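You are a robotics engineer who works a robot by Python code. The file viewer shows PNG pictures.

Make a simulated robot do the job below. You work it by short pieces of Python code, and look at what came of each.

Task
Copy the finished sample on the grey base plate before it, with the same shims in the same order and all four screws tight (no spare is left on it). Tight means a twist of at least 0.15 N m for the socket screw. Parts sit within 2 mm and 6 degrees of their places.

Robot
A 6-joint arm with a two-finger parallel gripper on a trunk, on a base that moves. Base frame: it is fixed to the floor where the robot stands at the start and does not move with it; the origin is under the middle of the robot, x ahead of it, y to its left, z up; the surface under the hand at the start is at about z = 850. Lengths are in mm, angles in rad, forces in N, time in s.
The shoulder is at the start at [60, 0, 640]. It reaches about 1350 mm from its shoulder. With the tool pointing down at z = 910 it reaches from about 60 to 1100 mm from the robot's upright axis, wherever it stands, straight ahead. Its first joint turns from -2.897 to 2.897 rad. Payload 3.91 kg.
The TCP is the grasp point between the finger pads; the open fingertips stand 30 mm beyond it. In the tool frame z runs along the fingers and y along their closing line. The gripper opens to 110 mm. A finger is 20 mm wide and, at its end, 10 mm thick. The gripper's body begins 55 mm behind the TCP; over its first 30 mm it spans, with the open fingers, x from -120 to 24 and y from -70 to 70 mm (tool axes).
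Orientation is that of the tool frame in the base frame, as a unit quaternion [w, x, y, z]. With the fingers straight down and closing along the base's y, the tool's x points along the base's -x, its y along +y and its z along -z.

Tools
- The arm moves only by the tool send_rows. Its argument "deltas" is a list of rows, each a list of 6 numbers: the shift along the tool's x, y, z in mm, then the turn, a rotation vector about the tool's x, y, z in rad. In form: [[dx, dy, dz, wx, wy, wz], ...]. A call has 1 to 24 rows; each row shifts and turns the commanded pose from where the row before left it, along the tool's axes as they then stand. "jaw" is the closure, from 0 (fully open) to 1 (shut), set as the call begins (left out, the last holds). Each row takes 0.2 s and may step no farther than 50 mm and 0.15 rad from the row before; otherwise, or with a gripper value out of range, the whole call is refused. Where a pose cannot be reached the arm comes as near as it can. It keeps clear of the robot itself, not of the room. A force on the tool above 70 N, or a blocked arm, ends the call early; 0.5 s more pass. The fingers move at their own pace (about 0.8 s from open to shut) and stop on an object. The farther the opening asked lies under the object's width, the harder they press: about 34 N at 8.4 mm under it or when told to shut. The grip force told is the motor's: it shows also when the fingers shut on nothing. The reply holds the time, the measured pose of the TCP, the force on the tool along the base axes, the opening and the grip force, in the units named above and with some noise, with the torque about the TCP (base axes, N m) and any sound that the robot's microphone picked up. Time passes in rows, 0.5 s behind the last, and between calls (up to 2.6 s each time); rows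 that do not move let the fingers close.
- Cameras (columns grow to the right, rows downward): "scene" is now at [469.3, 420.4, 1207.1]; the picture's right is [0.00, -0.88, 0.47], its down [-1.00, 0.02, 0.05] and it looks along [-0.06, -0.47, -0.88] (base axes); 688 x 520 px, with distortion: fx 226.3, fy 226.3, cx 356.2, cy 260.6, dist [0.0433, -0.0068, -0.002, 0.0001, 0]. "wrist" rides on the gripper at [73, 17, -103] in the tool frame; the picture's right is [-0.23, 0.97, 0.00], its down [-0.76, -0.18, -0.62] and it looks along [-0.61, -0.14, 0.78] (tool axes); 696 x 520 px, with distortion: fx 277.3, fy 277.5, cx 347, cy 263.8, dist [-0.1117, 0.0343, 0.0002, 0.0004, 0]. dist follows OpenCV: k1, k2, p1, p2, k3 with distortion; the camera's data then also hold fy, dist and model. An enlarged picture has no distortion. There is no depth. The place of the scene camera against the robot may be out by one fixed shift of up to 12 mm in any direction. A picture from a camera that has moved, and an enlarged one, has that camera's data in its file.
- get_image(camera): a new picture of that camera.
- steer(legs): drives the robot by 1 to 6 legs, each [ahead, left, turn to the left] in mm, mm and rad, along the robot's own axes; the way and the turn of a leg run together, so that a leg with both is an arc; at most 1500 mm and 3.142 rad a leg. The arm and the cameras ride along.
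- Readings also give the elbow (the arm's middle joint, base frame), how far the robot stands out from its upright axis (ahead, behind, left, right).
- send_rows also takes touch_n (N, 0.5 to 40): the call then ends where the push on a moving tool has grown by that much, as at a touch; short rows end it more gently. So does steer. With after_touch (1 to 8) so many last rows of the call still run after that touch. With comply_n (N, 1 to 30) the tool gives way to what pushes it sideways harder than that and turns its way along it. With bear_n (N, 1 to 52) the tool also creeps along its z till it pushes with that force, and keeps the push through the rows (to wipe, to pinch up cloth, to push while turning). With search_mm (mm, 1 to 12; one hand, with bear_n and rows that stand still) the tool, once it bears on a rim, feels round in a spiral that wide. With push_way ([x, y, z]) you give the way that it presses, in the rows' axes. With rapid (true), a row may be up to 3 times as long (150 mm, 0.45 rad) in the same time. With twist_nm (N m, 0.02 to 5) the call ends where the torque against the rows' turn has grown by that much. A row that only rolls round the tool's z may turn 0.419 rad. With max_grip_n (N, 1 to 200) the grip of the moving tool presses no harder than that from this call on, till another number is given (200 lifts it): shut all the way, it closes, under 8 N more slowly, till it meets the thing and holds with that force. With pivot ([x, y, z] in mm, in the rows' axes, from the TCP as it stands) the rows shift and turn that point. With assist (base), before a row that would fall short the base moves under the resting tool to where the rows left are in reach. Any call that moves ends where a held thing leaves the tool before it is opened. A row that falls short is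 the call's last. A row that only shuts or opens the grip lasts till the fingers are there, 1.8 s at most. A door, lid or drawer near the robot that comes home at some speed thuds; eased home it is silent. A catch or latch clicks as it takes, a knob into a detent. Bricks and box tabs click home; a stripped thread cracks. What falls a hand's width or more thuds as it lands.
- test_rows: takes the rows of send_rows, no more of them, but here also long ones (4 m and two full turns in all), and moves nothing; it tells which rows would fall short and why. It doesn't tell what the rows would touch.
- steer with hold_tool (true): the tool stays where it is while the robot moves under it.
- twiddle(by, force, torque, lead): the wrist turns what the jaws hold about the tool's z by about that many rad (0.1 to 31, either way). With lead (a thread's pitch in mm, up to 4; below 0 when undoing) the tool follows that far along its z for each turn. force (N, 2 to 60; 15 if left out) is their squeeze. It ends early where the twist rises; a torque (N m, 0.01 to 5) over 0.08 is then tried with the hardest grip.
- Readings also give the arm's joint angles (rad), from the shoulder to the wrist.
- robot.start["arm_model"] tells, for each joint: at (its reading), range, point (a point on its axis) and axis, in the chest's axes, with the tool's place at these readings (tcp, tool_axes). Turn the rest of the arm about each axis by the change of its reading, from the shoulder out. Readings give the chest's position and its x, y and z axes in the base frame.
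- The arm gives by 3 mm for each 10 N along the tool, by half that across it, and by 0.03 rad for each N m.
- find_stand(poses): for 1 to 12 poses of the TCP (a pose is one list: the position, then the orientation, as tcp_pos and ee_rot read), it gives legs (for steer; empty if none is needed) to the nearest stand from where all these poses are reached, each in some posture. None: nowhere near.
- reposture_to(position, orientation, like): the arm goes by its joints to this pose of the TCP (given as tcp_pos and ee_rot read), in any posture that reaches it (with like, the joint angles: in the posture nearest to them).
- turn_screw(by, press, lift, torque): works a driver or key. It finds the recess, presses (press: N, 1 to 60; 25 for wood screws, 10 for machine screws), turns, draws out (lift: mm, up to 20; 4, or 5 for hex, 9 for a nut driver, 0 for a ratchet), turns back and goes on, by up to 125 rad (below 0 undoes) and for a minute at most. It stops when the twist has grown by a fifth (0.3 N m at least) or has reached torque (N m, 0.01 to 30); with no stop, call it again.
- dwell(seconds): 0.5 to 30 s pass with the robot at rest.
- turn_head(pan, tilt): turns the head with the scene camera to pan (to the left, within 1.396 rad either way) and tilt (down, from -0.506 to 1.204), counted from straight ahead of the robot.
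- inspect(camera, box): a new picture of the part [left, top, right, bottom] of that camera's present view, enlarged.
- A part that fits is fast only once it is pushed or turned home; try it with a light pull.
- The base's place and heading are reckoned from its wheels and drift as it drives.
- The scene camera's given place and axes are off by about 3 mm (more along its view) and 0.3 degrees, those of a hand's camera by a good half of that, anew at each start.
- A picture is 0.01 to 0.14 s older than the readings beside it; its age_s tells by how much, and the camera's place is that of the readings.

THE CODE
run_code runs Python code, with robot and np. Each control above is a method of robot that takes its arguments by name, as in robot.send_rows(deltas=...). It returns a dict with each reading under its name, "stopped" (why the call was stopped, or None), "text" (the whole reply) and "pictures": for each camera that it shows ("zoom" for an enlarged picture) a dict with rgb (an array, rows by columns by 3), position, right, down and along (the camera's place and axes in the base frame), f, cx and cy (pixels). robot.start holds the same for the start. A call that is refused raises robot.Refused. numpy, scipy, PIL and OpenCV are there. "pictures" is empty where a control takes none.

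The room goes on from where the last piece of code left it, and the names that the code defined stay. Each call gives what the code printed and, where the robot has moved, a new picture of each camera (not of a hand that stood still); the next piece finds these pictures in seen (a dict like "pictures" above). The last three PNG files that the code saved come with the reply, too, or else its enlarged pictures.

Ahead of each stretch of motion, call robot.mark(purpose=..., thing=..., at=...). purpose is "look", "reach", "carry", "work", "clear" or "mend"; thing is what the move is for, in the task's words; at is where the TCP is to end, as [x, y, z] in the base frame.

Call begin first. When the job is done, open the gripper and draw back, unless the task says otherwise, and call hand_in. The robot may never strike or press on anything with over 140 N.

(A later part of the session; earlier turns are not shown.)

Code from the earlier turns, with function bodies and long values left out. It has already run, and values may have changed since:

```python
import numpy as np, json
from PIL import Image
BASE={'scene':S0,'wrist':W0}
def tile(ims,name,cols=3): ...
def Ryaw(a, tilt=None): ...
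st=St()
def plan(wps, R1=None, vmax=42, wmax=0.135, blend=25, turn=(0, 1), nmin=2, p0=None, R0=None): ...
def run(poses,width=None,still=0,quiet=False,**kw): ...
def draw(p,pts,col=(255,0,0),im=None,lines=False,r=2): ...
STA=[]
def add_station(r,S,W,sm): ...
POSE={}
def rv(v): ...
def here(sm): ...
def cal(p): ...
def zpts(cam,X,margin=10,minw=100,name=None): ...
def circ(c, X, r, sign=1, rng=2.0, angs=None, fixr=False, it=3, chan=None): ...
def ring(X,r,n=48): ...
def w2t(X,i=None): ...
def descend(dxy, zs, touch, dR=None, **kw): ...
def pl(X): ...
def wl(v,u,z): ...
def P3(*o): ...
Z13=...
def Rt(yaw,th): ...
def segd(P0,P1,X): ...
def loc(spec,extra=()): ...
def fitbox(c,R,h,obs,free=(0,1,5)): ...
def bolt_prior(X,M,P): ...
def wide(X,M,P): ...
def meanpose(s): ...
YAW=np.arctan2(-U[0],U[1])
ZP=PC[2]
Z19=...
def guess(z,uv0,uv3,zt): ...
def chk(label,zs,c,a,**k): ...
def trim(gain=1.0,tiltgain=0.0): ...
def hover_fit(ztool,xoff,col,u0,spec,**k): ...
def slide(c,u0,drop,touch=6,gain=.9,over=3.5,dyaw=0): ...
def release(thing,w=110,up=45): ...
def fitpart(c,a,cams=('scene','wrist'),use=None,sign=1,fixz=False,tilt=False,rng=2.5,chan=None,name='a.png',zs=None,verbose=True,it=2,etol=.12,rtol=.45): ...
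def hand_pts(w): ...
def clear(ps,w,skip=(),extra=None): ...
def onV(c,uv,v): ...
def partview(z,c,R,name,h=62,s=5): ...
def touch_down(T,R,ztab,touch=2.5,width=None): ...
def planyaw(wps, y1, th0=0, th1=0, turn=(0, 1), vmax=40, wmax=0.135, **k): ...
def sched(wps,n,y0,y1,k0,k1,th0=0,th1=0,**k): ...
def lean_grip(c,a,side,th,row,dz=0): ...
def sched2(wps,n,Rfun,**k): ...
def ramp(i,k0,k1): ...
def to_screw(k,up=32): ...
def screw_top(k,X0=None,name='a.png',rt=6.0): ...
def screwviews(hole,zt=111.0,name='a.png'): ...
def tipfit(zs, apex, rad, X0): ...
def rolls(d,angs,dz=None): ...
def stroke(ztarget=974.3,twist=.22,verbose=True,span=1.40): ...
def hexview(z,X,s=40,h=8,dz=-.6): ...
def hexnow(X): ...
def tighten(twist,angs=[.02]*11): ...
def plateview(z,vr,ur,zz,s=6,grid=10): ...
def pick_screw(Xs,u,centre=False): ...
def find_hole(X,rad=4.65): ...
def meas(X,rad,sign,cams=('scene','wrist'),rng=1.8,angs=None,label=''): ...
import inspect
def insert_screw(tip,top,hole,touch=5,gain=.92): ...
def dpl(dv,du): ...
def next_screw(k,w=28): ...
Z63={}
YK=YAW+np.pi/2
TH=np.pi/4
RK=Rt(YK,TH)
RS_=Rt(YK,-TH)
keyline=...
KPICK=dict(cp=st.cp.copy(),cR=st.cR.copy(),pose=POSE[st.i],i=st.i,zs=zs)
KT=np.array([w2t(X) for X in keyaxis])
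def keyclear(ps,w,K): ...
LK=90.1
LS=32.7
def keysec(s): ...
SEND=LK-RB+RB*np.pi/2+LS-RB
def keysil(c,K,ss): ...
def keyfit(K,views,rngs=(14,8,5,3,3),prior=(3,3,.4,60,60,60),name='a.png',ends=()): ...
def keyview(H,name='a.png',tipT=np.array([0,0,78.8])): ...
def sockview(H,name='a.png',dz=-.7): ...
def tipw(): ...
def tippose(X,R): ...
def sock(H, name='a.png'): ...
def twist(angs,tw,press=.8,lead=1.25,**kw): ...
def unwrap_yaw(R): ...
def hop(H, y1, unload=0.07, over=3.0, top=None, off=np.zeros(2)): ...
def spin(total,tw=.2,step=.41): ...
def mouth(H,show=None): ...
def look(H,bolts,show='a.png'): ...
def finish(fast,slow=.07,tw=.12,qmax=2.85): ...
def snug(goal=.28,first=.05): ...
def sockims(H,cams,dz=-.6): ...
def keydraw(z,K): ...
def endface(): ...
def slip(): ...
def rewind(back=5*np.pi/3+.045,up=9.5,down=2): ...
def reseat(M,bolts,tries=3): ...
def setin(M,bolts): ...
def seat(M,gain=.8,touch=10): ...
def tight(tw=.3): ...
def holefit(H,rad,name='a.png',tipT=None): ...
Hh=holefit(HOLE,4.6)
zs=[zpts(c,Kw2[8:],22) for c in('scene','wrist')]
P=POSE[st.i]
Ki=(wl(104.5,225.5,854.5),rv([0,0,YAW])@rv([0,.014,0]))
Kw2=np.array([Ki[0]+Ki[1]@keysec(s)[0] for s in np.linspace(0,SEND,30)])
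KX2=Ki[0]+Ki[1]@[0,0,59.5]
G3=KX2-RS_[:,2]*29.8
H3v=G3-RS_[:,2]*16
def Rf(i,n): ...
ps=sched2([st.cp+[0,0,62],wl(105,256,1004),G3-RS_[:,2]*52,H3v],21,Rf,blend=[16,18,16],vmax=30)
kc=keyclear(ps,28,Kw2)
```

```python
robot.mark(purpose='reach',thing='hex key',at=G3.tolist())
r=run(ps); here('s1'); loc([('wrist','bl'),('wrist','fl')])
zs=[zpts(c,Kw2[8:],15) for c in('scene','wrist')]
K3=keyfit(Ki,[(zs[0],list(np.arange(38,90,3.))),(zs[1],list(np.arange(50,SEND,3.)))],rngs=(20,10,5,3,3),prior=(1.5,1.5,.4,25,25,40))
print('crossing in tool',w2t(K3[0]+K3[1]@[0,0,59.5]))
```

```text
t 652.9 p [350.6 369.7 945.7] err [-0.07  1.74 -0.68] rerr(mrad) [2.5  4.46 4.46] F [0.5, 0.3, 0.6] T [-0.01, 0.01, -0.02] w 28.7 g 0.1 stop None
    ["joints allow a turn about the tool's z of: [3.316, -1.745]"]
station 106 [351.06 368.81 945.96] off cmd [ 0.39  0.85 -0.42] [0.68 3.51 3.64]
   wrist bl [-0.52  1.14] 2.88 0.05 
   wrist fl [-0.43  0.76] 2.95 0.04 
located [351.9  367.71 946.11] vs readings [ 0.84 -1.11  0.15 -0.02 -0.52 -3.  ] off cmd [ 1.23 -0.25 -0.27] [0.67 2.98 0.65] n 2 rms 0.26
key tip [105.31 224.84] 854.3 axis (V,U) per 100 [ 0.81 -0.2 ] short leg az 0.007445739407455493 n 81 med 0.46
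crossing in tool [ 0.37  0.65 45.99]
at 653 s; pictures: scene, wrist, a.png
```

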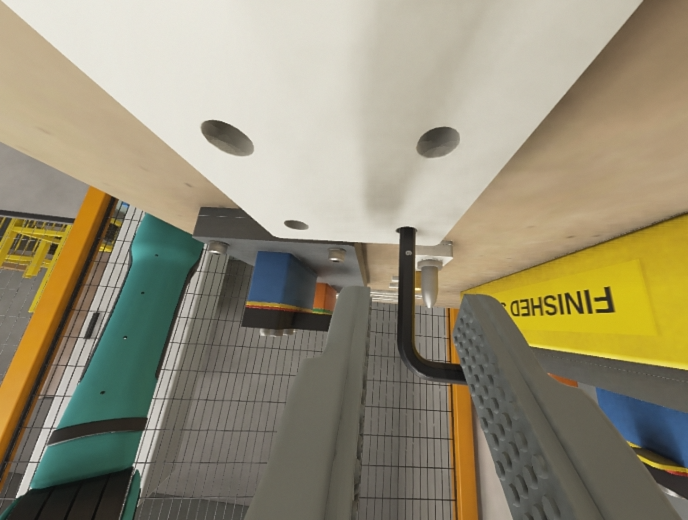

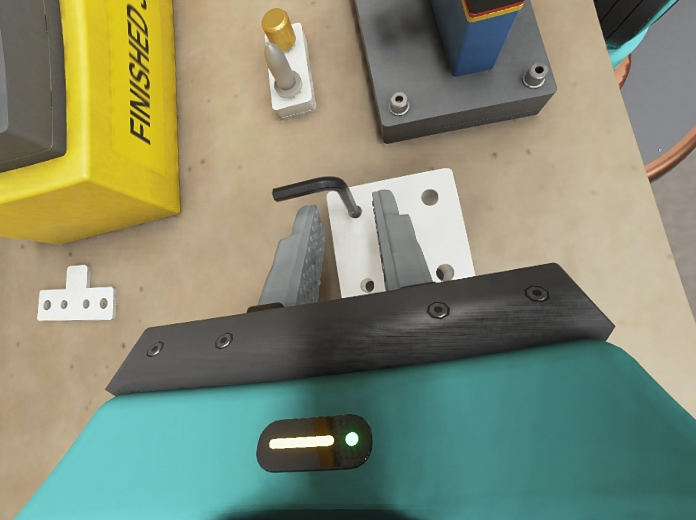

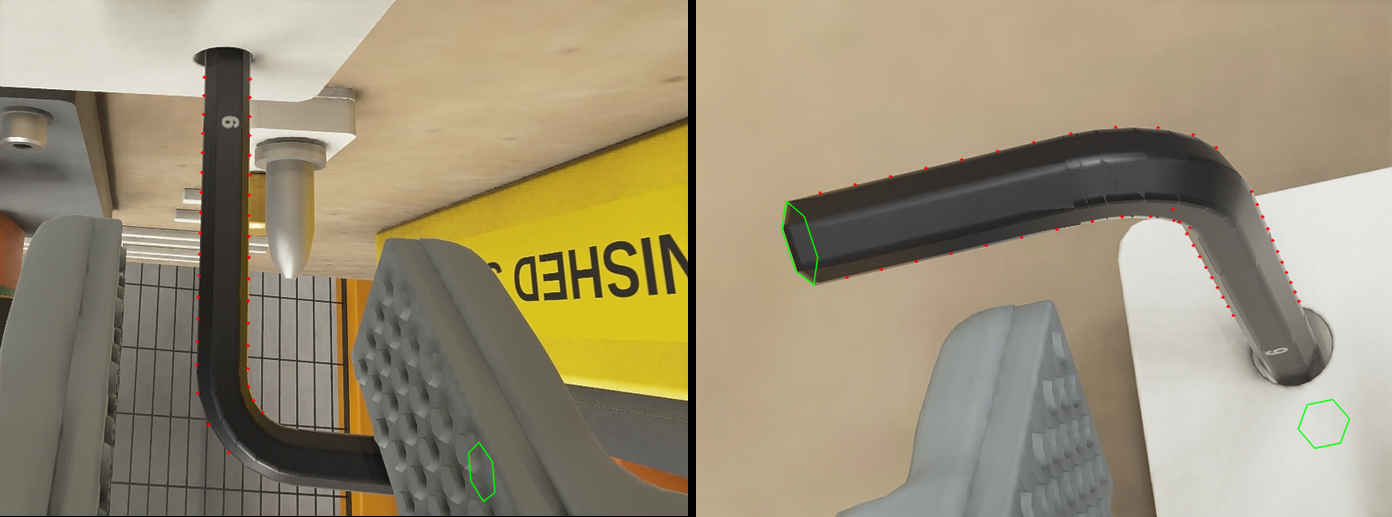

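```python
r=run(plan([st.cp+st.cR@np.array([.3,.6,16.4])],None,nmin=4))
r=run([],width=0,still=2); here('s1'); loc([('wrist','bl'),('wrist','fl')])
P=POSE[st.i]
Kt=(P[0]+P[1]@KT[0],P[1]@KPICK['pose'][1].T@rv([0,0,YAW])@np.array([[1,0,0],[0,0,-1],[0,1,0.]]))
zs=[zpts(c,Kw2[8:],15) for c in('scene','wrist')]
K4=keyfit(K3,[(zs[0],list(np.arange(38,52,2.))),(zs[1],list(np.arange(84,SEND,2.)))],rngs=(14,10,5,3,3),prior=(1,1,.4,10,10,40))
print('crossing in tool',w2t(K4[0]+K4[1]@[0,0,59.5]),'tip',w2t(K4[0]),'bend',w2t(K4[0]+K4[1]@[0,0,81.1]),'end',w2t(K4[0]+K4[1]@[LS,0,LK]),KT[[0,9,-1]])
```

```text
t 654.2 p [351.2 355.7 935.3] err [-0.43 -0.47  0.3 ] rerr(mrad) [2.5  4.46 4.46] F [0.0, -0.3, -0.2] T [0.01, 0.02, 0.0] w 28.7 g 0.1 stop None
    ["joints allow a turn about the tool's z of: [3.316, -1.92]"]
t 655.2 p [350.8 355.9 934.8] err [-0.83 -0.27 -0.2 ] rerr(mrad) [-0.61  3.71  3.17] F [-0.5, -0.7, 0.3] T [0.01, 0.01, 0.03] w 6.0 g 34.1 stop None
    ['mean force: [-0.15, 0.08, 0.21]', "joints allow a turn about the tool's z of: [3.316, -1.92]"]
station 107 [351.99 356.78 934.46] off cmd [ 0.36  0.61 -0.54] [-0.82  4.19  2.92]
   wrist bl [-0.46  0.66] 2.89 0.05 
   wrist fl [-0.53  0.3 ] 2.96 0.02 
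located [352.69 355.96 934.36] vs readings [ 0.7  -0.82 -0.1   0.07 -0.55 -2.68] off cmd [ 1.06 -0.21 -0.64] [-0.74  3.64  0.24] n 2 rms 0.22
key tip [105.28 224.7 ] 854.1 axis (V,U) per 100 [ 0.63 -0.1 ] short leg az 0.006197706741038811 n 50 med 0.46
crossing in tool [ 0.25  0.03 29.56] tip [-41.87   0.19  71.58] bend [15.55 -0.02 14.3 ] end [ 21.72 -32.75   7.87] [[-43.65  -0.17  72.26]
 [ 13.94  -0.08  15.16]
 [ 20.34 -32.77   8.77]]
at 655 s; pictures: scene, wrist, a.png
```

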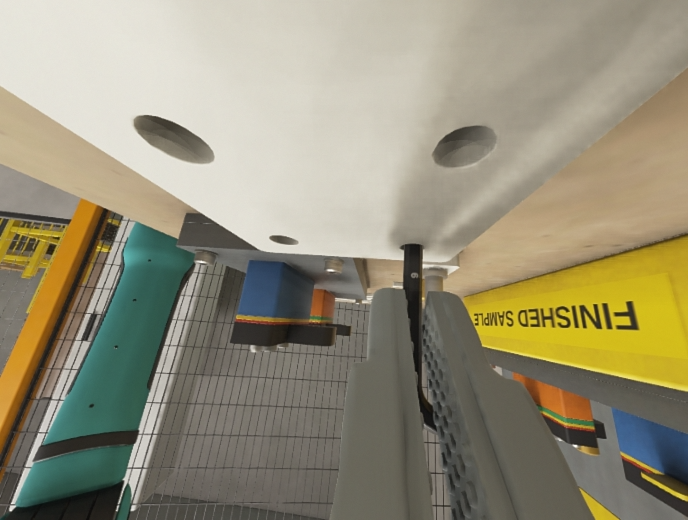

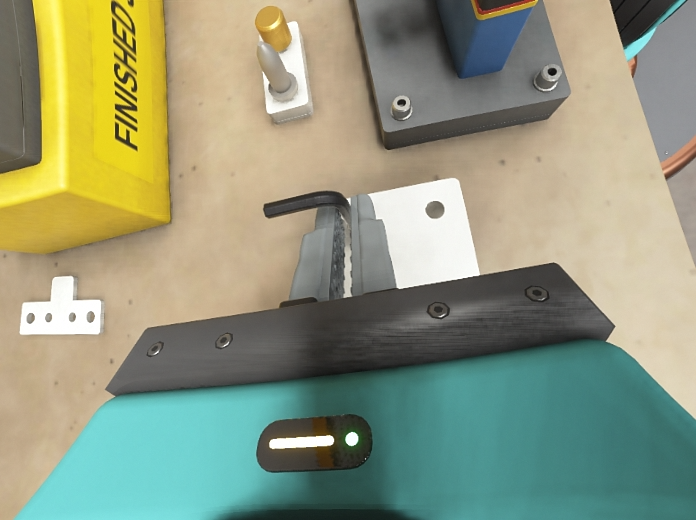

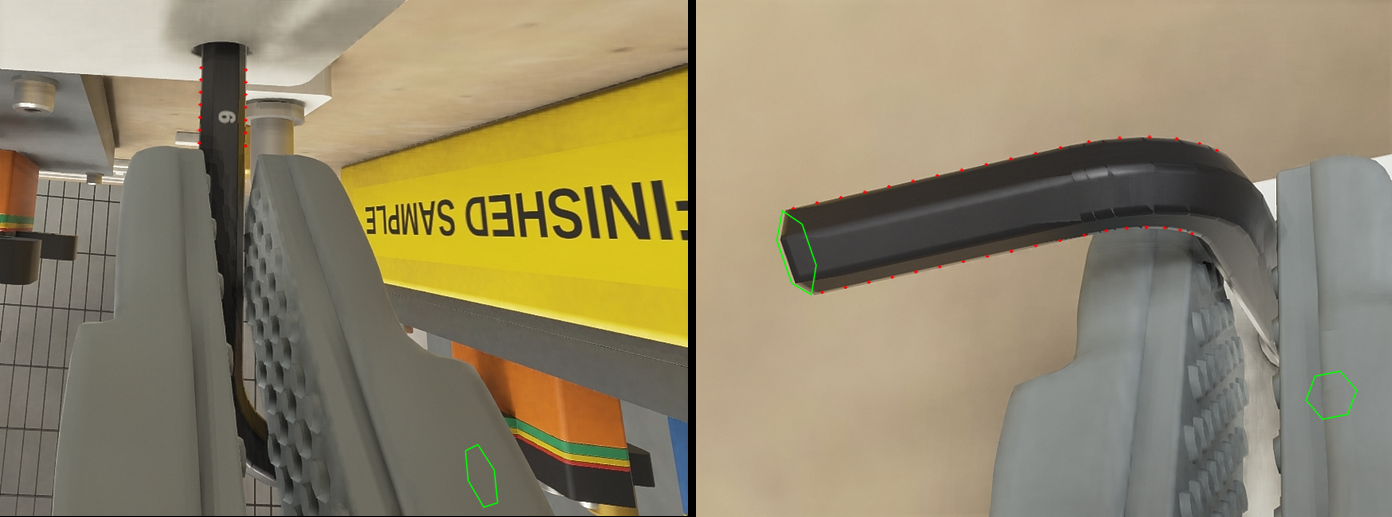

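```python
KT4=np.array([w2t(K4[0]+K4[1]@keysec(s)[0]) for s in (0,20,40,60,81.1,88,95.2,SEND)])
GL=wl(135.3,-133.6,860.8)-RK@KT4[4]; print(pl(GL),GL[2],[pl(GL+RK@k).round(1) for k in KT4[[0,4,7]]])
HL=GL+[0,0,9]
def Rf(i,n): return Rt(YK,-TH+2*TH*ramp(i,4,n-4))
ps=sched2([st.cp+[0,0,82],wl(125,60,1022),np.r_[HL[:2],960],HL],22,Rf,blend=[22,60,42],vmax=36)
for p,R in ps: print(pl(p).round(),clear([(p,R)],6,extra=KT4))
```

```text
[ 135.28 -132.72    6.4 ] 881.9070648812699 [array([135.1, -52.5, -14.6]), array([ 135.3, -133.6,  -14.7]), array([ 168. , -142.5,  -14.5])]
rows 22 max step 26.1 0.119
[105. 246.  67.] {'holder': 0, 'table': 13}
[105. 246.  86.] {'holder': 0, 'table': 31}
[105. 246. 112.] {'holder': 17, 'table': 57}
[105. 240. 136.] {'holder': 42}
[108. 216. 142.] {'holder': 47}
[111. 190. 143.] {'holder': 50, 'pins': 60}
[114. 164. 144.] {'holder': 59, 'pins': 45}
[117. 138. 144.] {'myL': 58, 'pins': 33}
[119. 112. 145.] {'pins': 27}
[122.  86. 144.] {'pins': 29}
[124.  60. 141.] {'pins': 30}
[126.  35. 137.] {'pins': 31}
[128.   9. 130.] {'pins': 31}
[129. -16. 122.] {'pins': 30}
[130. -40. 114.] {'myR': 59, 'pins': 30}
[132. -65. 106.] {'myR': 57, 'pins': 37}
[133. -90.  98.] {'myR': 49, 'pins': 52}
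[ 134. -114.   87.] {'myR': 52}
[ 135. -130.   67.] {'myR': 50}
[ 135. -133.   42.] {'myR': 36, 'plate': 57, 'table': 39}
[ 135. -133.   23.] {'myR': 31, 'plate': 46, 'table': 21}
[ 135. -133.   15.] {'myR': 31, 'plate': 40, 'table': 13}
at 655 s; pictures: none, as the robot has not moved
```

```python
robot.mark(purpose='carry',thing='hex key',at=GL.tolist())
r=run(ps); here('s1'); loc([('scene','br'),('wrist','br')])
P=POSE[st.i]; Kw=P[0]+KT4@P[1].T; print([pl(k).round(1) for k in Kw[[0,4,7]]])
zs=[zpts(c,keyline,15) for c in('scene','wrist')]
tile([draw(cal(z),Kw,lines=True,col=(0,255,0),im=draw(cal(z),keyline-[0,0,6],lines=True)) for z in zs],'a.png',2)
```

```text
t 660.1 p [431.6 -15.9 891.8] err [-0.04 -0.56  0.89] rerr(mrad) [-4.71  0.95  2.12] F [0.3, 0.6, 1.0] T [0.01, -0.01, 0.02] w 6.0 g 34.4 stop None
    ["joints allow a turn about the tool's z of: [5.061, -0.873]"]
station 108 [432.28 -16.07 891.92] off cmd [ 0.64 -0.73  1.01] [-5.8   0.29  2.83]
   scene br [0.66 0.96] 2.90 0.07 
   wrist br [ 0.88 -0.35] 2.98 0.03 
located [432.   -16.79 892.32] vs readings [-0.28 -0.72  0.4  -0.15  0.19 -0.2 ] off cmd [ 0.36 -1.45  1.41] [-5.95  0.48  2.63] n 2 rms 2.75
[array([135. , -54.1,  -4.7]), array([ 135.4, -135.2,   -4.3]), array([ 168.2, -144. ,   -4.1])]
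at 660 s; pictures: scene, wrist, a.png
```

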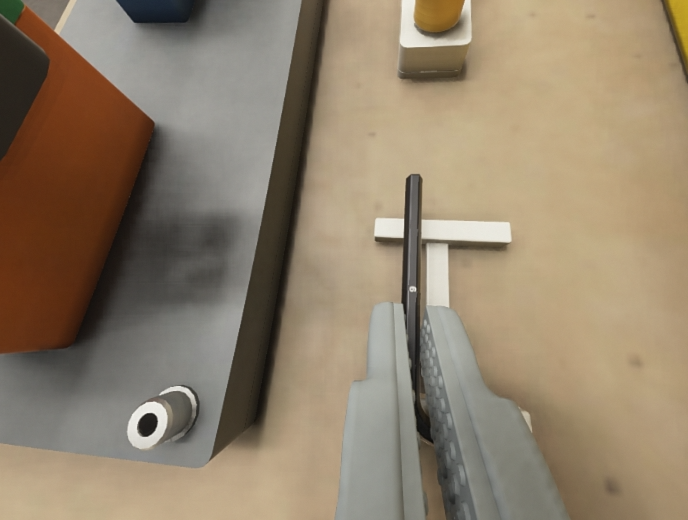

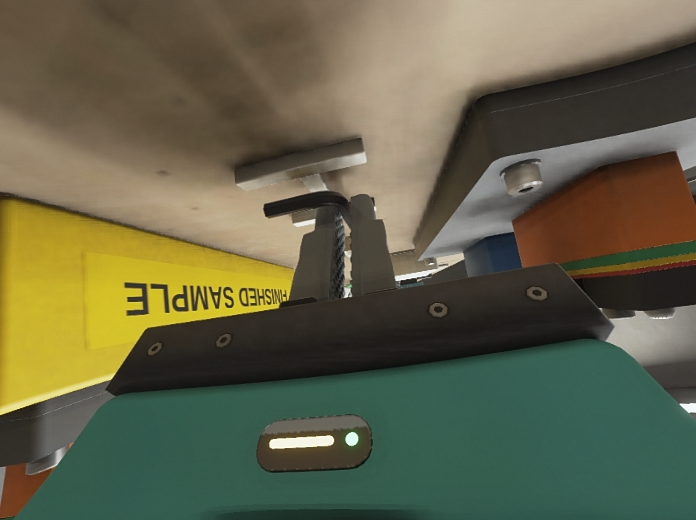

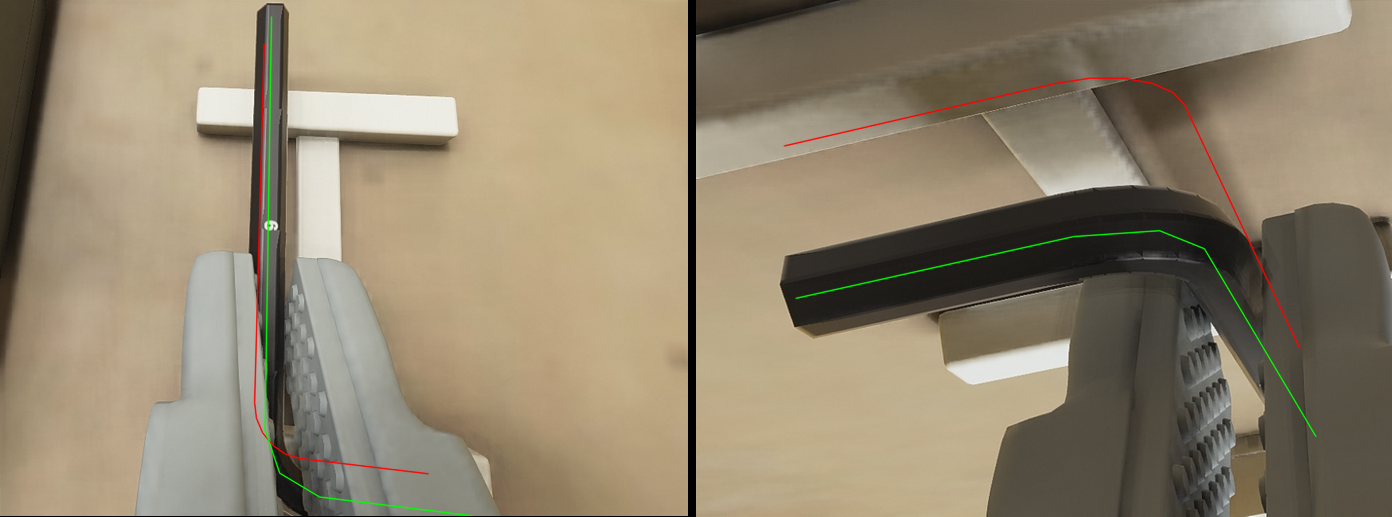

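```python
r=descend(dpl(0,0),[2,4.5,7,8.5,9.5,10.5,11.5,12.5,13.5,14.5],2.5)
here('s1'); loc([('wrist','br')]); P=POSE[st.i]; Kw=P[0]+KT4@P[1].T; print([(pl(k)[:2].round(1),k[2].round(1)) for k in Kw[[0,4,7]]])
```

```text
t 662.2 p [430.6 -16.4 882.3] err [-1.04 -1.06  5.89] rerr(mrad) [-4.71  0.95  2.12] F [0.1, 0.0, 1.5] T [0.03, 0.0, 0.01] w 6.0 g 33.9 stop stopped in row 8: the force on the tool changed by as much as was asked; the commanded pose now lies on the row's line, as far along as the tool got
    ["joints allow a turn about the tool's z of: [5.061, -0.873]", "stopped in row 8: the force on the tool changed by as much as was asked; the commanded pose now lies on the row's line, as far along as the tool got"]
station 109 [432.17 -15.91 881.72] off cmd [ 0.53 -0.57 -0.58] [-3.83  1.44  2.97]
   wrist br [-1.7   2.72] 3.07 0.05 
located [432.18 -16.29 881.27] vs readings [ 0.   -0.38 -0.44  0.03 -0.09  0.08] off cmd [ 0.54 -0.95 -1.03] [-3.8   1.35  3.05] n 1 rms 0.02
[(array([135.2, -53.6]), np.float64(860.0)), (array([ 135.7, -134.7]), np.float64(860.2)), (array([ 168.4, -143.5]), np.float64(860.3))]
at 662 s; pictures: scene, wrist, 1163_zoom.png
```

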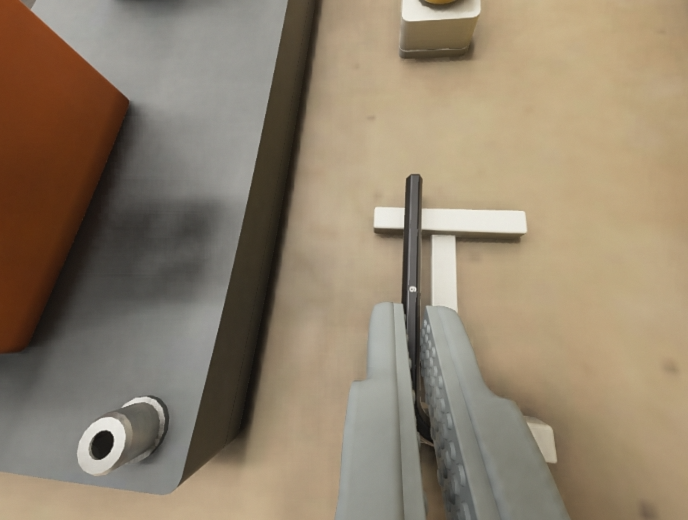

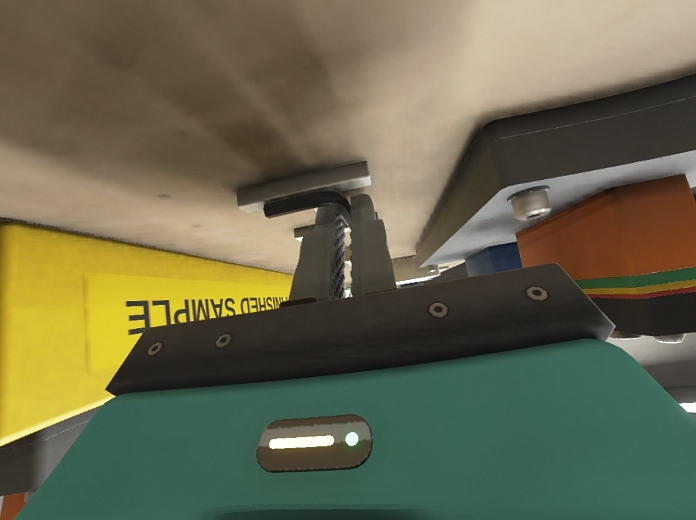

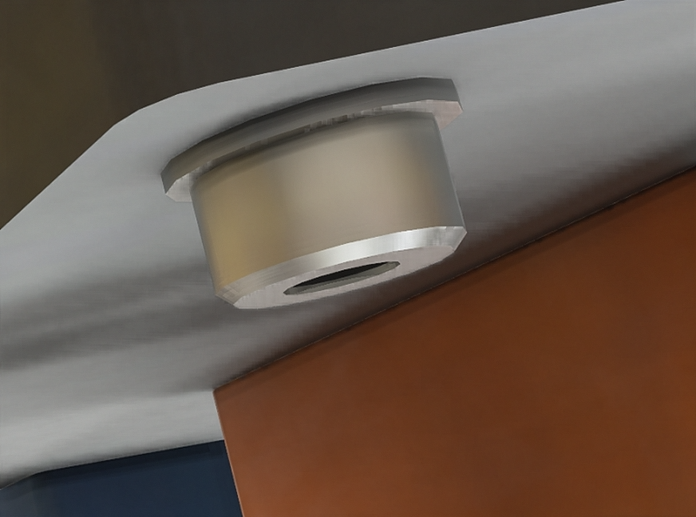

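```python
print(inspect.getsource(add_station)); print(type(STA[102]),STA[102].keys() if hasattr(STA[102],'keys') else len(STA[102]))
tile([Z13['pw']['rgb'],Z13['ps']['rgb'],Z19['pins']['rgb'],Z63['pinswrist']['rgb']],'a.png',2)
```

```text
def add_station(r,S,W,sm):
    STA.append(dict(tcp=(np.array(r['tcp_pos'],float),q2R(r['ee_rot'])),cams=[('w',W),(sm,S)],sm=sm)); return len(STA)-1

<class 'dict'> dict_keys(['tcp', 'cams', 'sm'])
at 662 s; pictures: a.png
```

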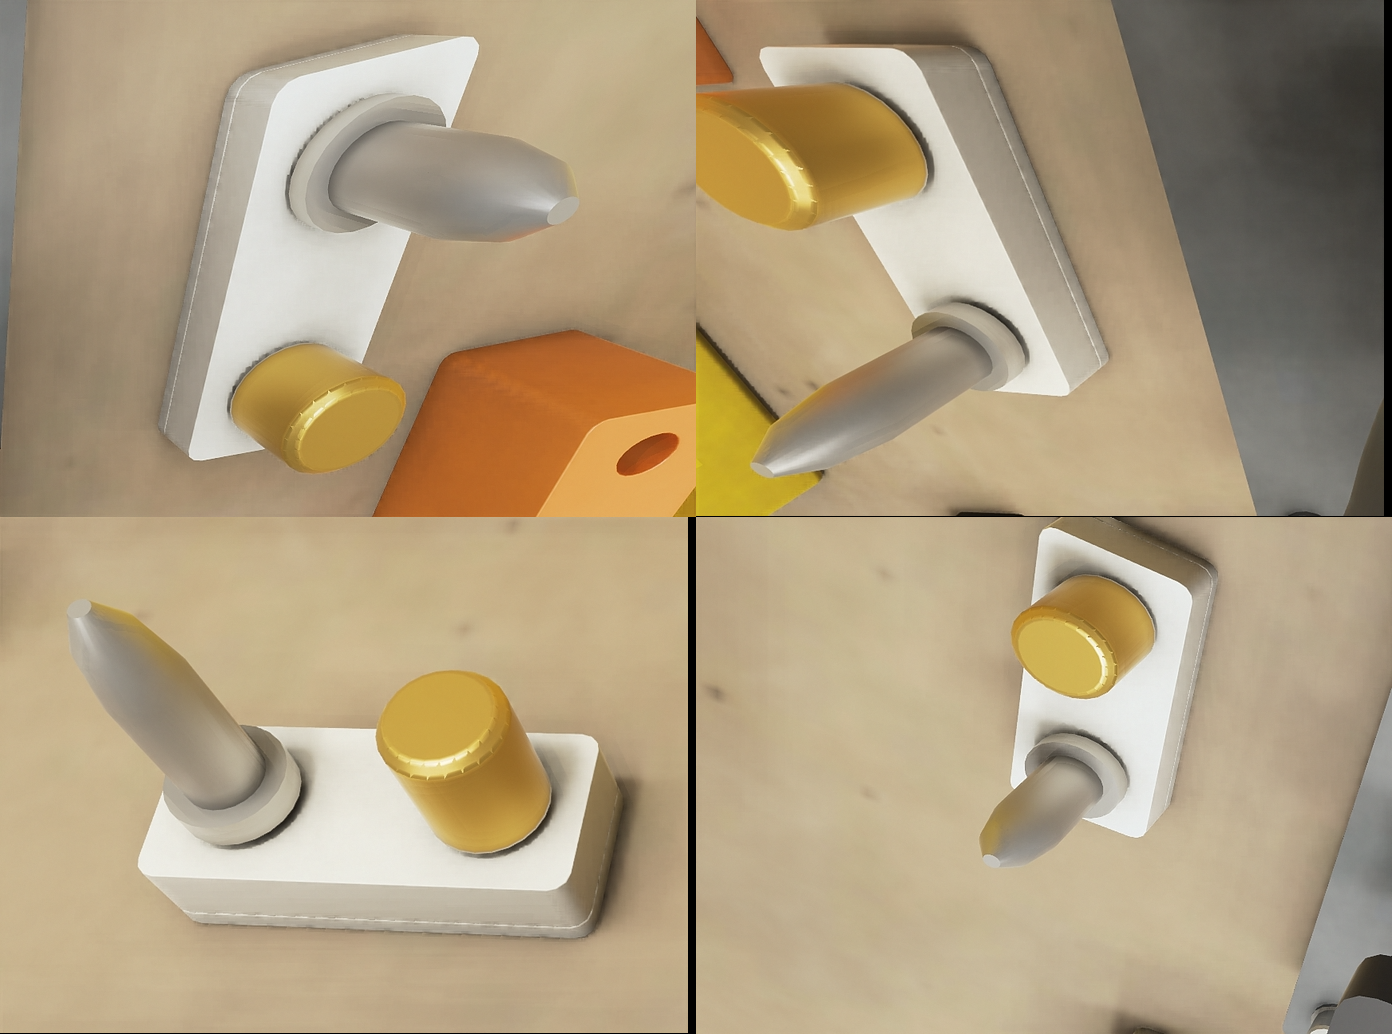

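```python
A,B,C,D=Z13['pw'],Z13['ps'],Z19['pins'],Z63['pinswrist']
PINT,e=P3((A,(563,211)),(B,(67,470)),(C,(79,92)),(D,(295,344))); print('pin tip',pl(PINT)[:2],PINT[2],e)
PADT,e=P3((A,(351,425)),(C,(440,200)),(D,(368,139))); print('pad top',pl(PADT)[:2],PADT[2],e)
X,e=P3((A,(190,460)),(C,(598,219)),(D,(497,73))); print('holder corner?',pl(X)[:2],X[2],e)
X,e=P3((B,(375,395)),(D,(447,320))); print('holder corner',pl(X)[:2],X[2],e)
def pinmodel(z,im=None):
    c=cal(z); im=z['rgb'].copy(); zb=PINT[2]-44
    for r_,h in ((11,0),(11,4),(7,4),(7,28)): im=draw(c,ring(np.r_[PINT[:2],zb+h],r_),im=im,lines=True)
    for r_,h in ((11,zb),(11,PADT[2]-1.5)): im=draw(c,ring(np.r_[PADT[:2],h],r_),im=im,lines=True,col=(0,0,255))
    return im
tile([pinmodel(z) for z in (A,B,C,D)],'a.png',2)
```

```text
pin tip [144.93  94.85] 911.6150989934674 [0.15, 0.12, 0.11, 0.1]
pad top [145.47  45.34] 888.3020370005066 [0.58, 0.29, 0.8]
holder corner? [133.27  23.6 ] 873.7196946796299 [10.36, 17.36, 8.2]
holder corner [127.4  111.67] 865.5296637816358 [0.38, 0.38]
at 662 s; pictures: a.png
```

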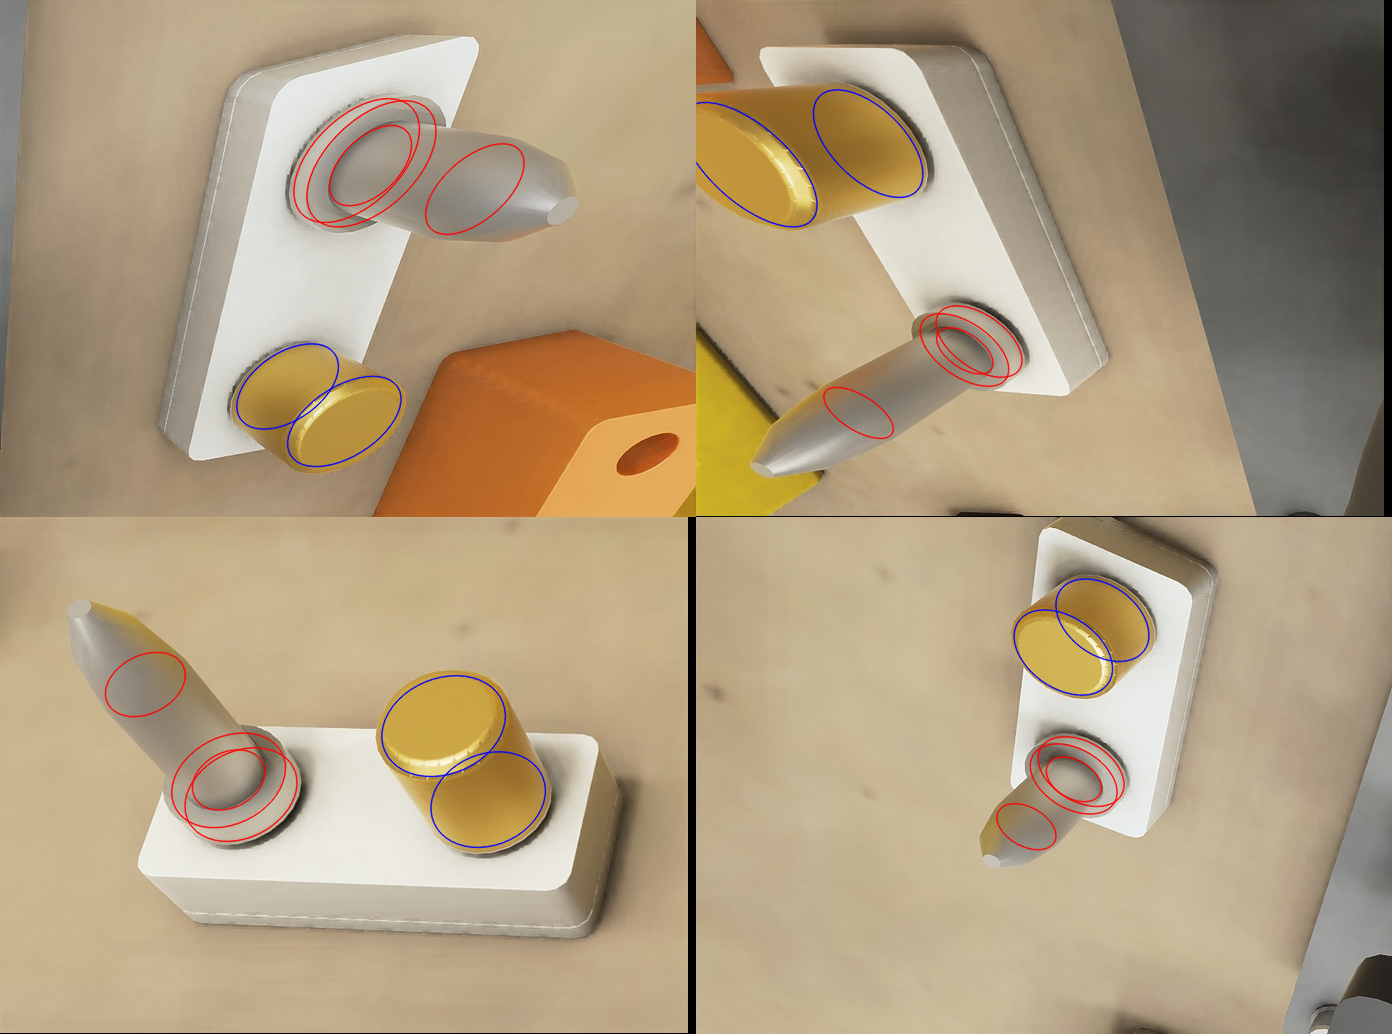

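```python
robot.mark(purpose='clear',thing='hex key',at=(st.cp+np.r_[dpl(0,-10),30]).tolist())
r=run([],width=32,still=2,quiet=True)
Image.fromarray(BASE['scene']['rgb']).save('b.png')
RP=Ryaw(YK); GP=wl(144.95,94.9,904.6); HP_=GP+[0,0,44]
def Rf(i,n): return Rt(YK,TH*(1-ramp(i,2,n-3)))
ps=sched2([st.cp+np.r_[dpl(0,-12),36],wl(140,-60,972),np.r_[HP_[:2],972],HP_],15,Rf,blend=[18,50,22],vmax=34)
c=clear(ps[1:],32); print(c); assert c['pins']>2 and c['myR']>20
robot.mark(purpose='reach',thing='locating pin',at=GP.tolist())
r=run(ps); here('s1'); loc([('wrist','bl'),('scene','bl'),('wrist','br')])
zs=[zpts(c,[PINT,PINT-[0,0,46]],25) for c in('scene','wrist')]
tile([pinmodel(z) for z in zs],'a.png',2)
```

```text
rows 15 max step 23.3 0.085
{'myR': 35, 'myL': 52, 'pins': 4, 'plate': 41, 'table': 27}
t 666.6 p [410.8 212.5 948.5] err [-0.54  0.92 -0.1 ] rerr(mrad) [-0.19  2.82 -0.04] F [0.1, -1.0, -0.6] T [0.01, 0.0, 0.02] w 32.0 g 0.1 stop None
    ["joints allow a turn about the tool's z of: [4.014, -1.745]"]
station 110 [411.43 213.02 947.75] off cmd [ 0.08  1.44 -0.85] [-1.18  3.46  0.5 ]
   wrist bl [-0.66  0.65] 2.97 0.02 
   scene bl [-0.57  0.54] 2.98 0.02 
located [411.97 212.48 947.68] vs readings [ 0.54 -0.54 -0.07 -0.01  0.01  0.09] off cmd [ 0.63  0.89 -0.92] [-1.19  3.47  0.59] n 2 rms 0.75
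at 667 s; pictures: scene, wrist, b.png, a.png
```

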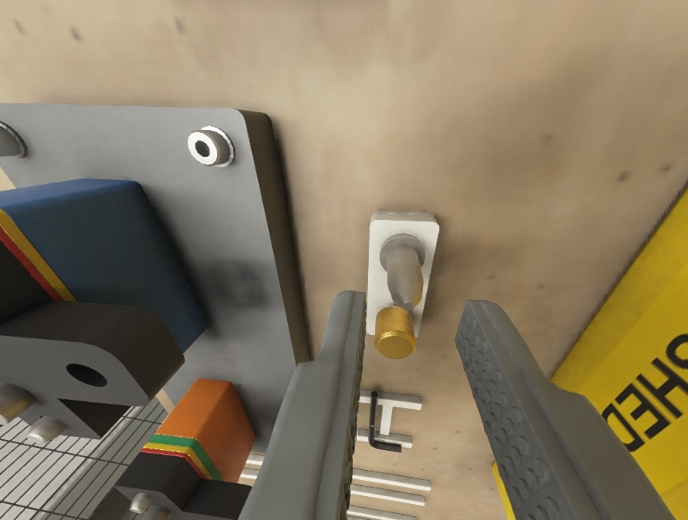

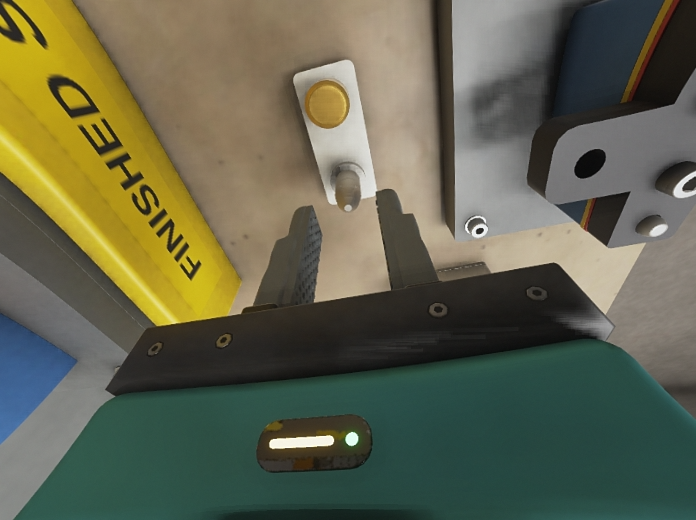

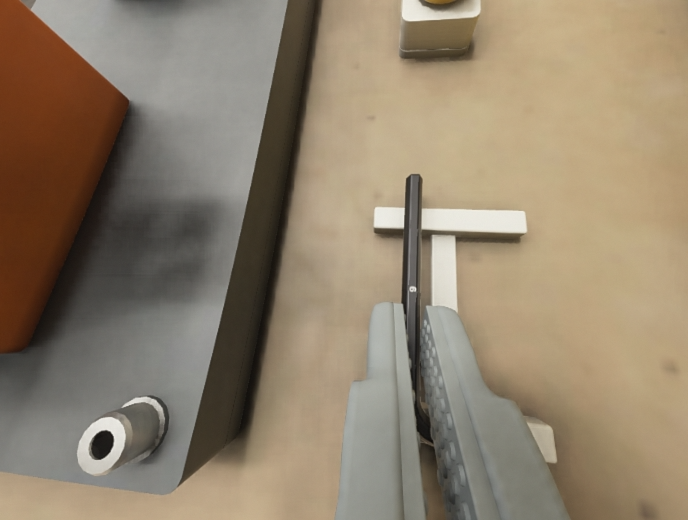

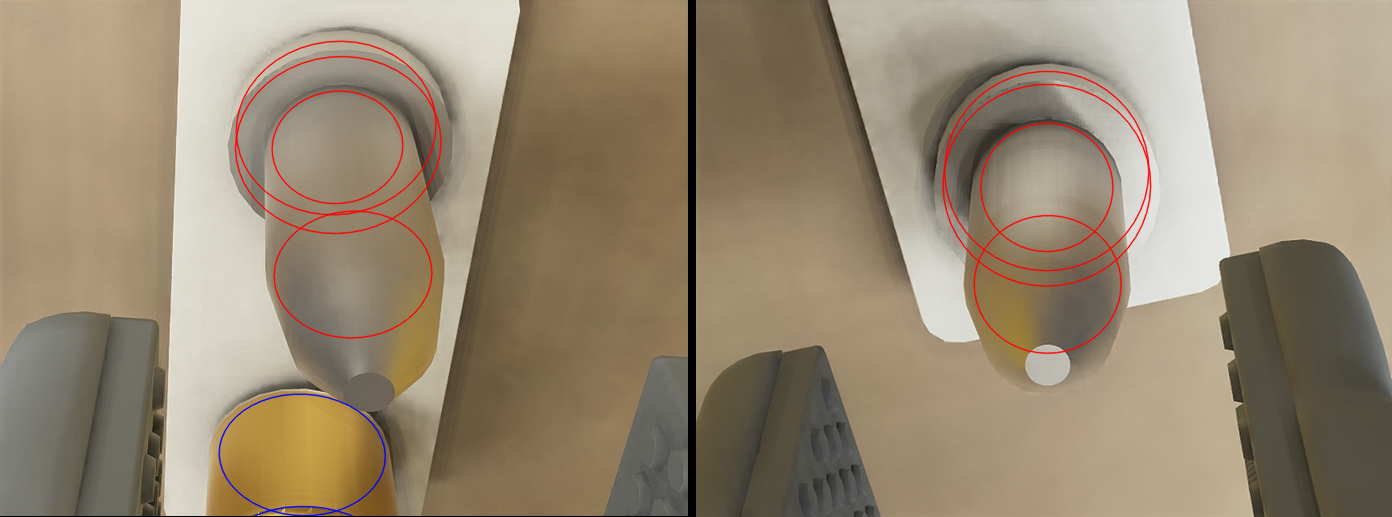

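```python
PT,e=P3((zs[0],(370,392)),(zs[1],(351,365))); print(pl(PT),PT[2],e,'tool',w2t(PT))
z=zpts('wrist',[PADT],20); Y,r_,e=circ(cal(z),np.r_[PADT[:2],886.0],12,1,1.5,chan=(0,0,1)); print('pad',pl(Y),r_,e)
P=POSE[st.i]; d=np.r_[(PT-P[0])[:2]*.8,(PT[2]-7.2)-P[0][2]]
r=run(plan([st.cp+d],None,vmax=13,nmin=5))
r=run([],width=0,still=2); here('s1')
zs=[zpts(c,[PT,PT-[0,0,46]],25) for c in('scene','wrist')]
tile([pinmodel(z) for z in zs],'a.png',2)
```

```text
[145.14  95.04  35.94] 911.4475472962145 [0.09, 0.09] tool [ 0.63  0.42 36.23]
pad [145.17  45.21  10.49] 12.023500879359634 0.020907929272540038
t 668.1 p [412.8 212.2 905. ] err [ 1.82  1.2  -0.17] rerr(mrad) [-0.19  2.82 -0.04] F [0.4, -0.6, -0.3] T [-0.02, -0.01, 0.02] w 32.0 g 0.1 stop None
    ["joints allow a turn about the tool's z of: [4.014, -1.745]"]
t 668.8 p [412.7 212.7 904.8] err [ 1.72  1.7  -0.37] rerr(mrad) [ 1.13  4.33 -0.04] F [-0.1, 0.5, 0.7] T [-0.01, 0.0, 0.0] w 14.8 g 33.9 stop None
    ['mean force: [0.02, 0.17, 0.68]', "joints allow a turn about the tool's z of: [4.014, -1.745]"]
station 111 [412.05 212.78 904.87] off cmd [ 1.07  1.78 -0.3 ] [-0.38  5.19  0.19]
at 669 s; pictures: scene, wrist, a.png
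```

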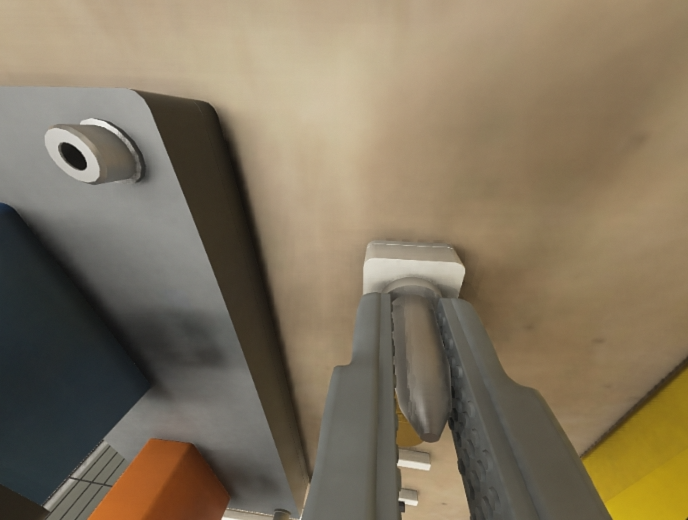

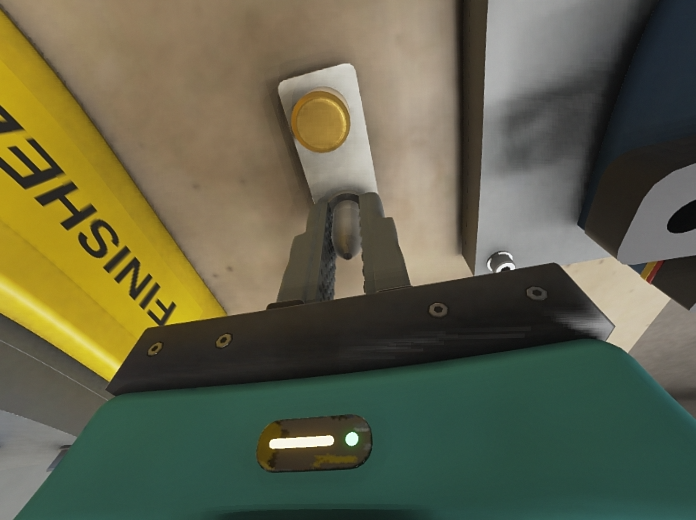

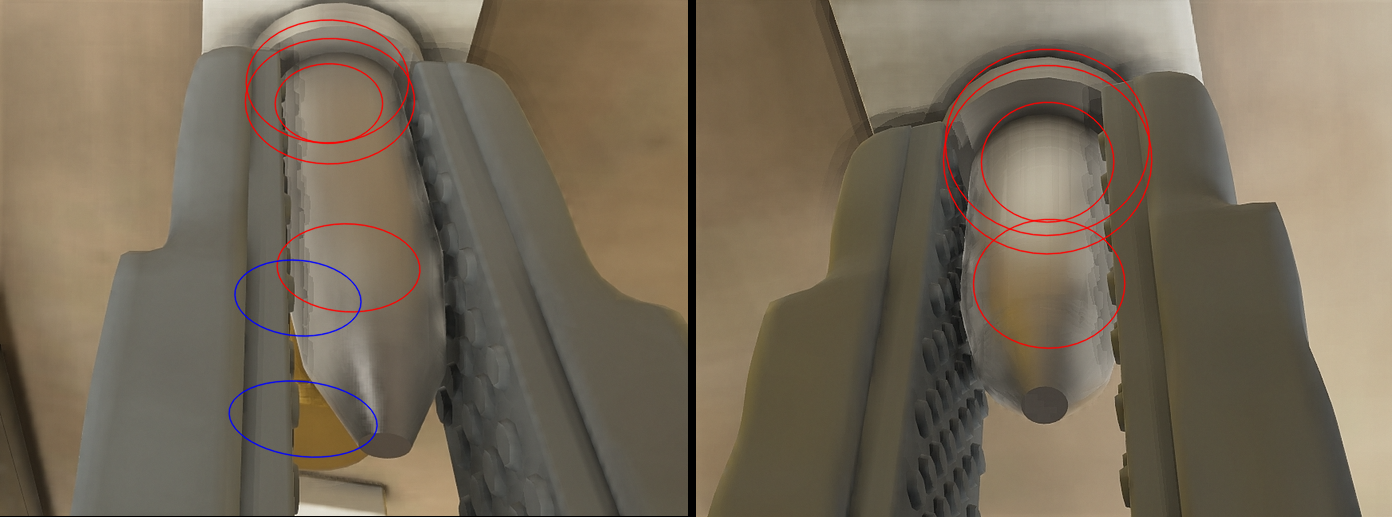

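```python
X,e=P3((zs[0],(385,446)),(zs[1],(348,405))); PINtool=w2t(X); print('tip in tool',PINtool,e)
PH=wl(38.36,81.11,ZP+65.9); T=PH+[0,0,63]
robot.mark(purpose='carry',thing='locating pin',at=(PH+[0,0,37]).tolist())
ps=plan([np.r_[st.cp[:2],1014],np.r_[T[:2],1016],T],RP,blend=[55,12],vmax=28)
c=clear(ps[2:],15,extra=np.array([[0,0,52],[12,0,37],[-12,0,37],[0,12,37],[0,-12,37]]),skip=('myL',)); print(c,[pl(p).round() for p,_ in ps])
r=run(ps); here('s1'); loc([('wrist','bl'),('scene','bl'),('scene','fl'),('wrist','br'),('wrist','fr')])
P=POSE[st.i]
def pinview(H,top,name='a.png',L=(44,58)):
    P=POSE[st.i]; Xf=P[0]+P[1]@(top+[0,0,L[0]]); Xs=P[0]+P[1]@(top+[0,0,L[1]]); zs=[zpts(c,[H,Xf],28) for c in('scene','wrist')]; ims=[]
    for z in zs:
        c=cal(z); im=draw(c,ring(H,6.25),lines=True); im=draw(c,ring(Xf,12),im=im,lines=True,col=(0,255,0)); im=draw(c,ring(Xs,6),im=im,lines=True,col=(0,128,255)); ims.append(im)
    tile(ims,name,2); print('shank end - hole',pl(Xs)-pl(H)); return zs,Xs
zs,Xs=pinview(PH,PINtool)
```

```text
tip in tool [-0.52 -0.05 -6.72] [0.08, 0.08]
{'pins': 0, 'table': 55} [array([145.,  94.,  37.]), array([145.,  94.,  55.]), array([145.,  94.,  81.]), array([142.,  94., 106.]), array([129.,  92., 128.]), array([106.,  90., 138.]), array([ 81.,  86., 140.]), array([ 55.,  83., 140.]), array([ 39.,  81., 137.]), array([ 38.,  81., 129.])]
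t 670.9 p [ 359.5  200.  1012. ] err [52.01 16.08  7.59] rerr(mrad) [-0.37  5.64  2.78] F [0.3, 0.9, -0.4] T [-0.03, -0.03, -0.01] w 0.0 g 26.2 stop stopped in row 9: the held thing left the tool; the commanded pose is now the measured one
    ["joints allow a turn about the tool's z of: [4.014, -1.92]", 'stopped in row 9: the held thing left the tool; the commanded pose is now the measured one']
station 112 [ 360.24  199.99 1012.19] off cmd [ 0.74 -0.01  0.19] [-1.16  6.    1.32]
   wrist bl [-1.6   1.64] 2.96 0.02 
   scene bl [-1.59  1.19] 2.98 0.02 
   scene fl [-2.11  0.85] 2.98 0.02 
located [ 361.53  198.72 1011.4 ] vs readings [ 1.29 -1.28 -0.79 -0.17 -0.49 -2.45] off cmd [ 2.03 -1.28 -0.6 ] [-1.32  5.52 -1.13] n 3 rms 0.15
shank end - hole [55.28  8.07 18.71]
at 671 s; pictures: scene, wrist, a.png
```

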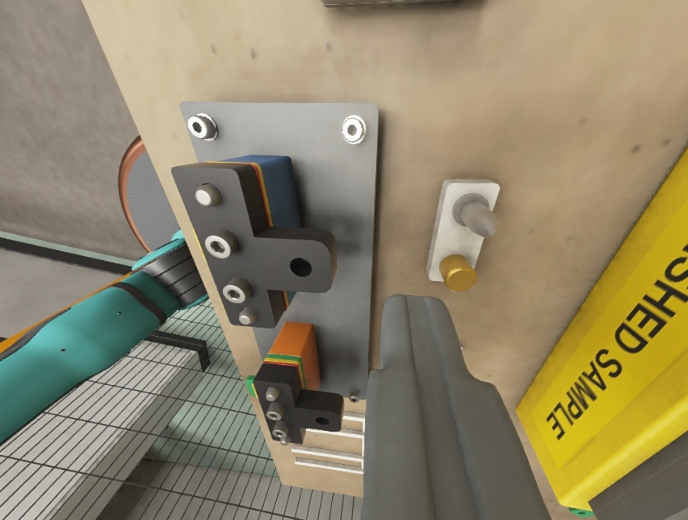

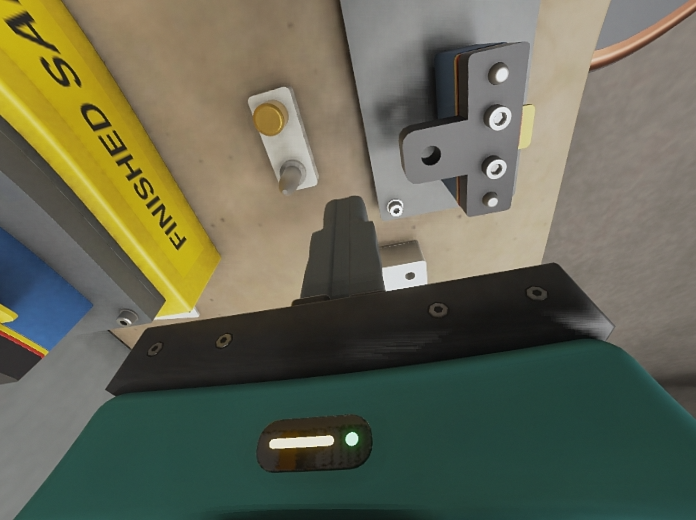

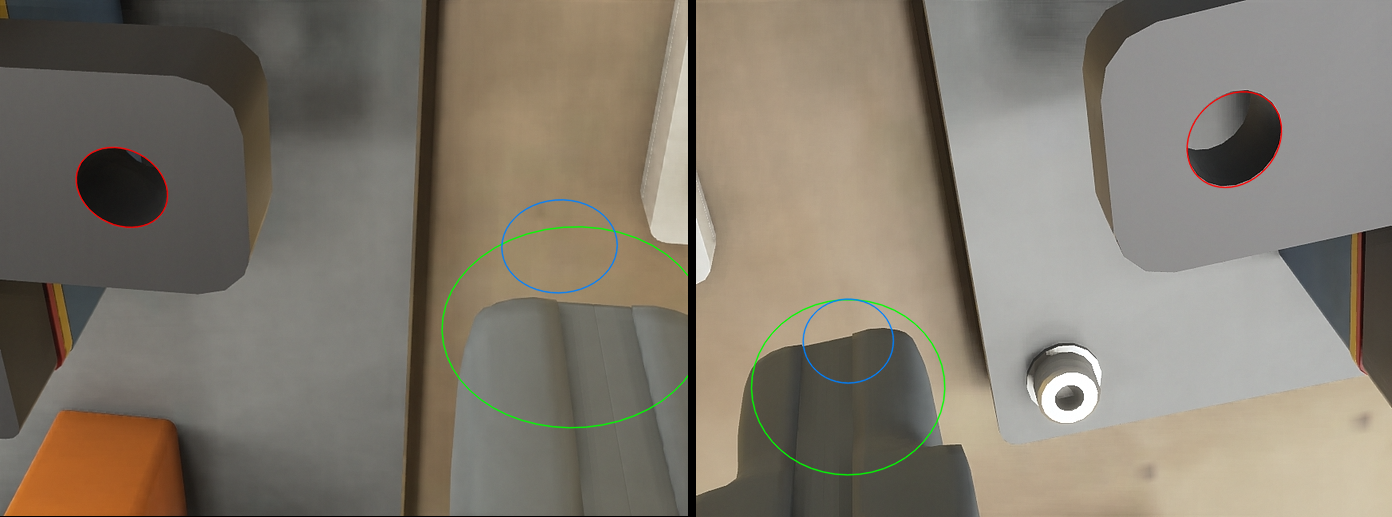

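```python
print(st.last['text'])
zs=[zpts(c,[PINT,PINT-[0,0,46],PADT-[0,0,22]],12) for c in('scene','wrist')]
tile([pinmodel(z) for z in zs]+[z['rgb'] for z in zs],'a.png',2)
hp=meas(PH,6.25,1,label='pin hole')
```

```text
time_s: 670.9
tcp_pos: [359.5, 200.0, 1012.0]
ee_rot: [0.002, 0.753, -0.658, -0.002]
ft_force: [0.3, 0.9, -0.4]
wrist_torque: [-0.03, -0.03, -0.01]
width: 0.0
grasp_force: 26.2
joint angles: [-0.611, -0.122, 0.0, 1.805, 0.0, 1.463, -1.094]
elbow: [-96.1, -114.1, 1236.5]
joints allow a turn about the tool's z of: [4.014, -1.92]
robot x, y, heading: [-129.1, -101.8, -0.006]
stands out: [552.0, 305.0, 414.0, 305.0]
chest position: [-69.4, -99.9, 639.1]
chest axes: [[1.0, -0.0023, -0.0027], [0.0023, 1.0, -0.0012], [0.0027, 0.0011, 1.0]]
head pan, tilt: [0.117, 0.522]
stopped in row 9: the held thing left the tool; the commanded pose is now the measured one
  pin hole scene [38.39 81.05] r 6.22 e 0.02
  pin hole wrist [38.37 80.93] r 6.24 e 0.02
pin hole stereo [38.34 80.97 65.78] [0.0, 0.0]
at 671 s; pictures: a.png
```

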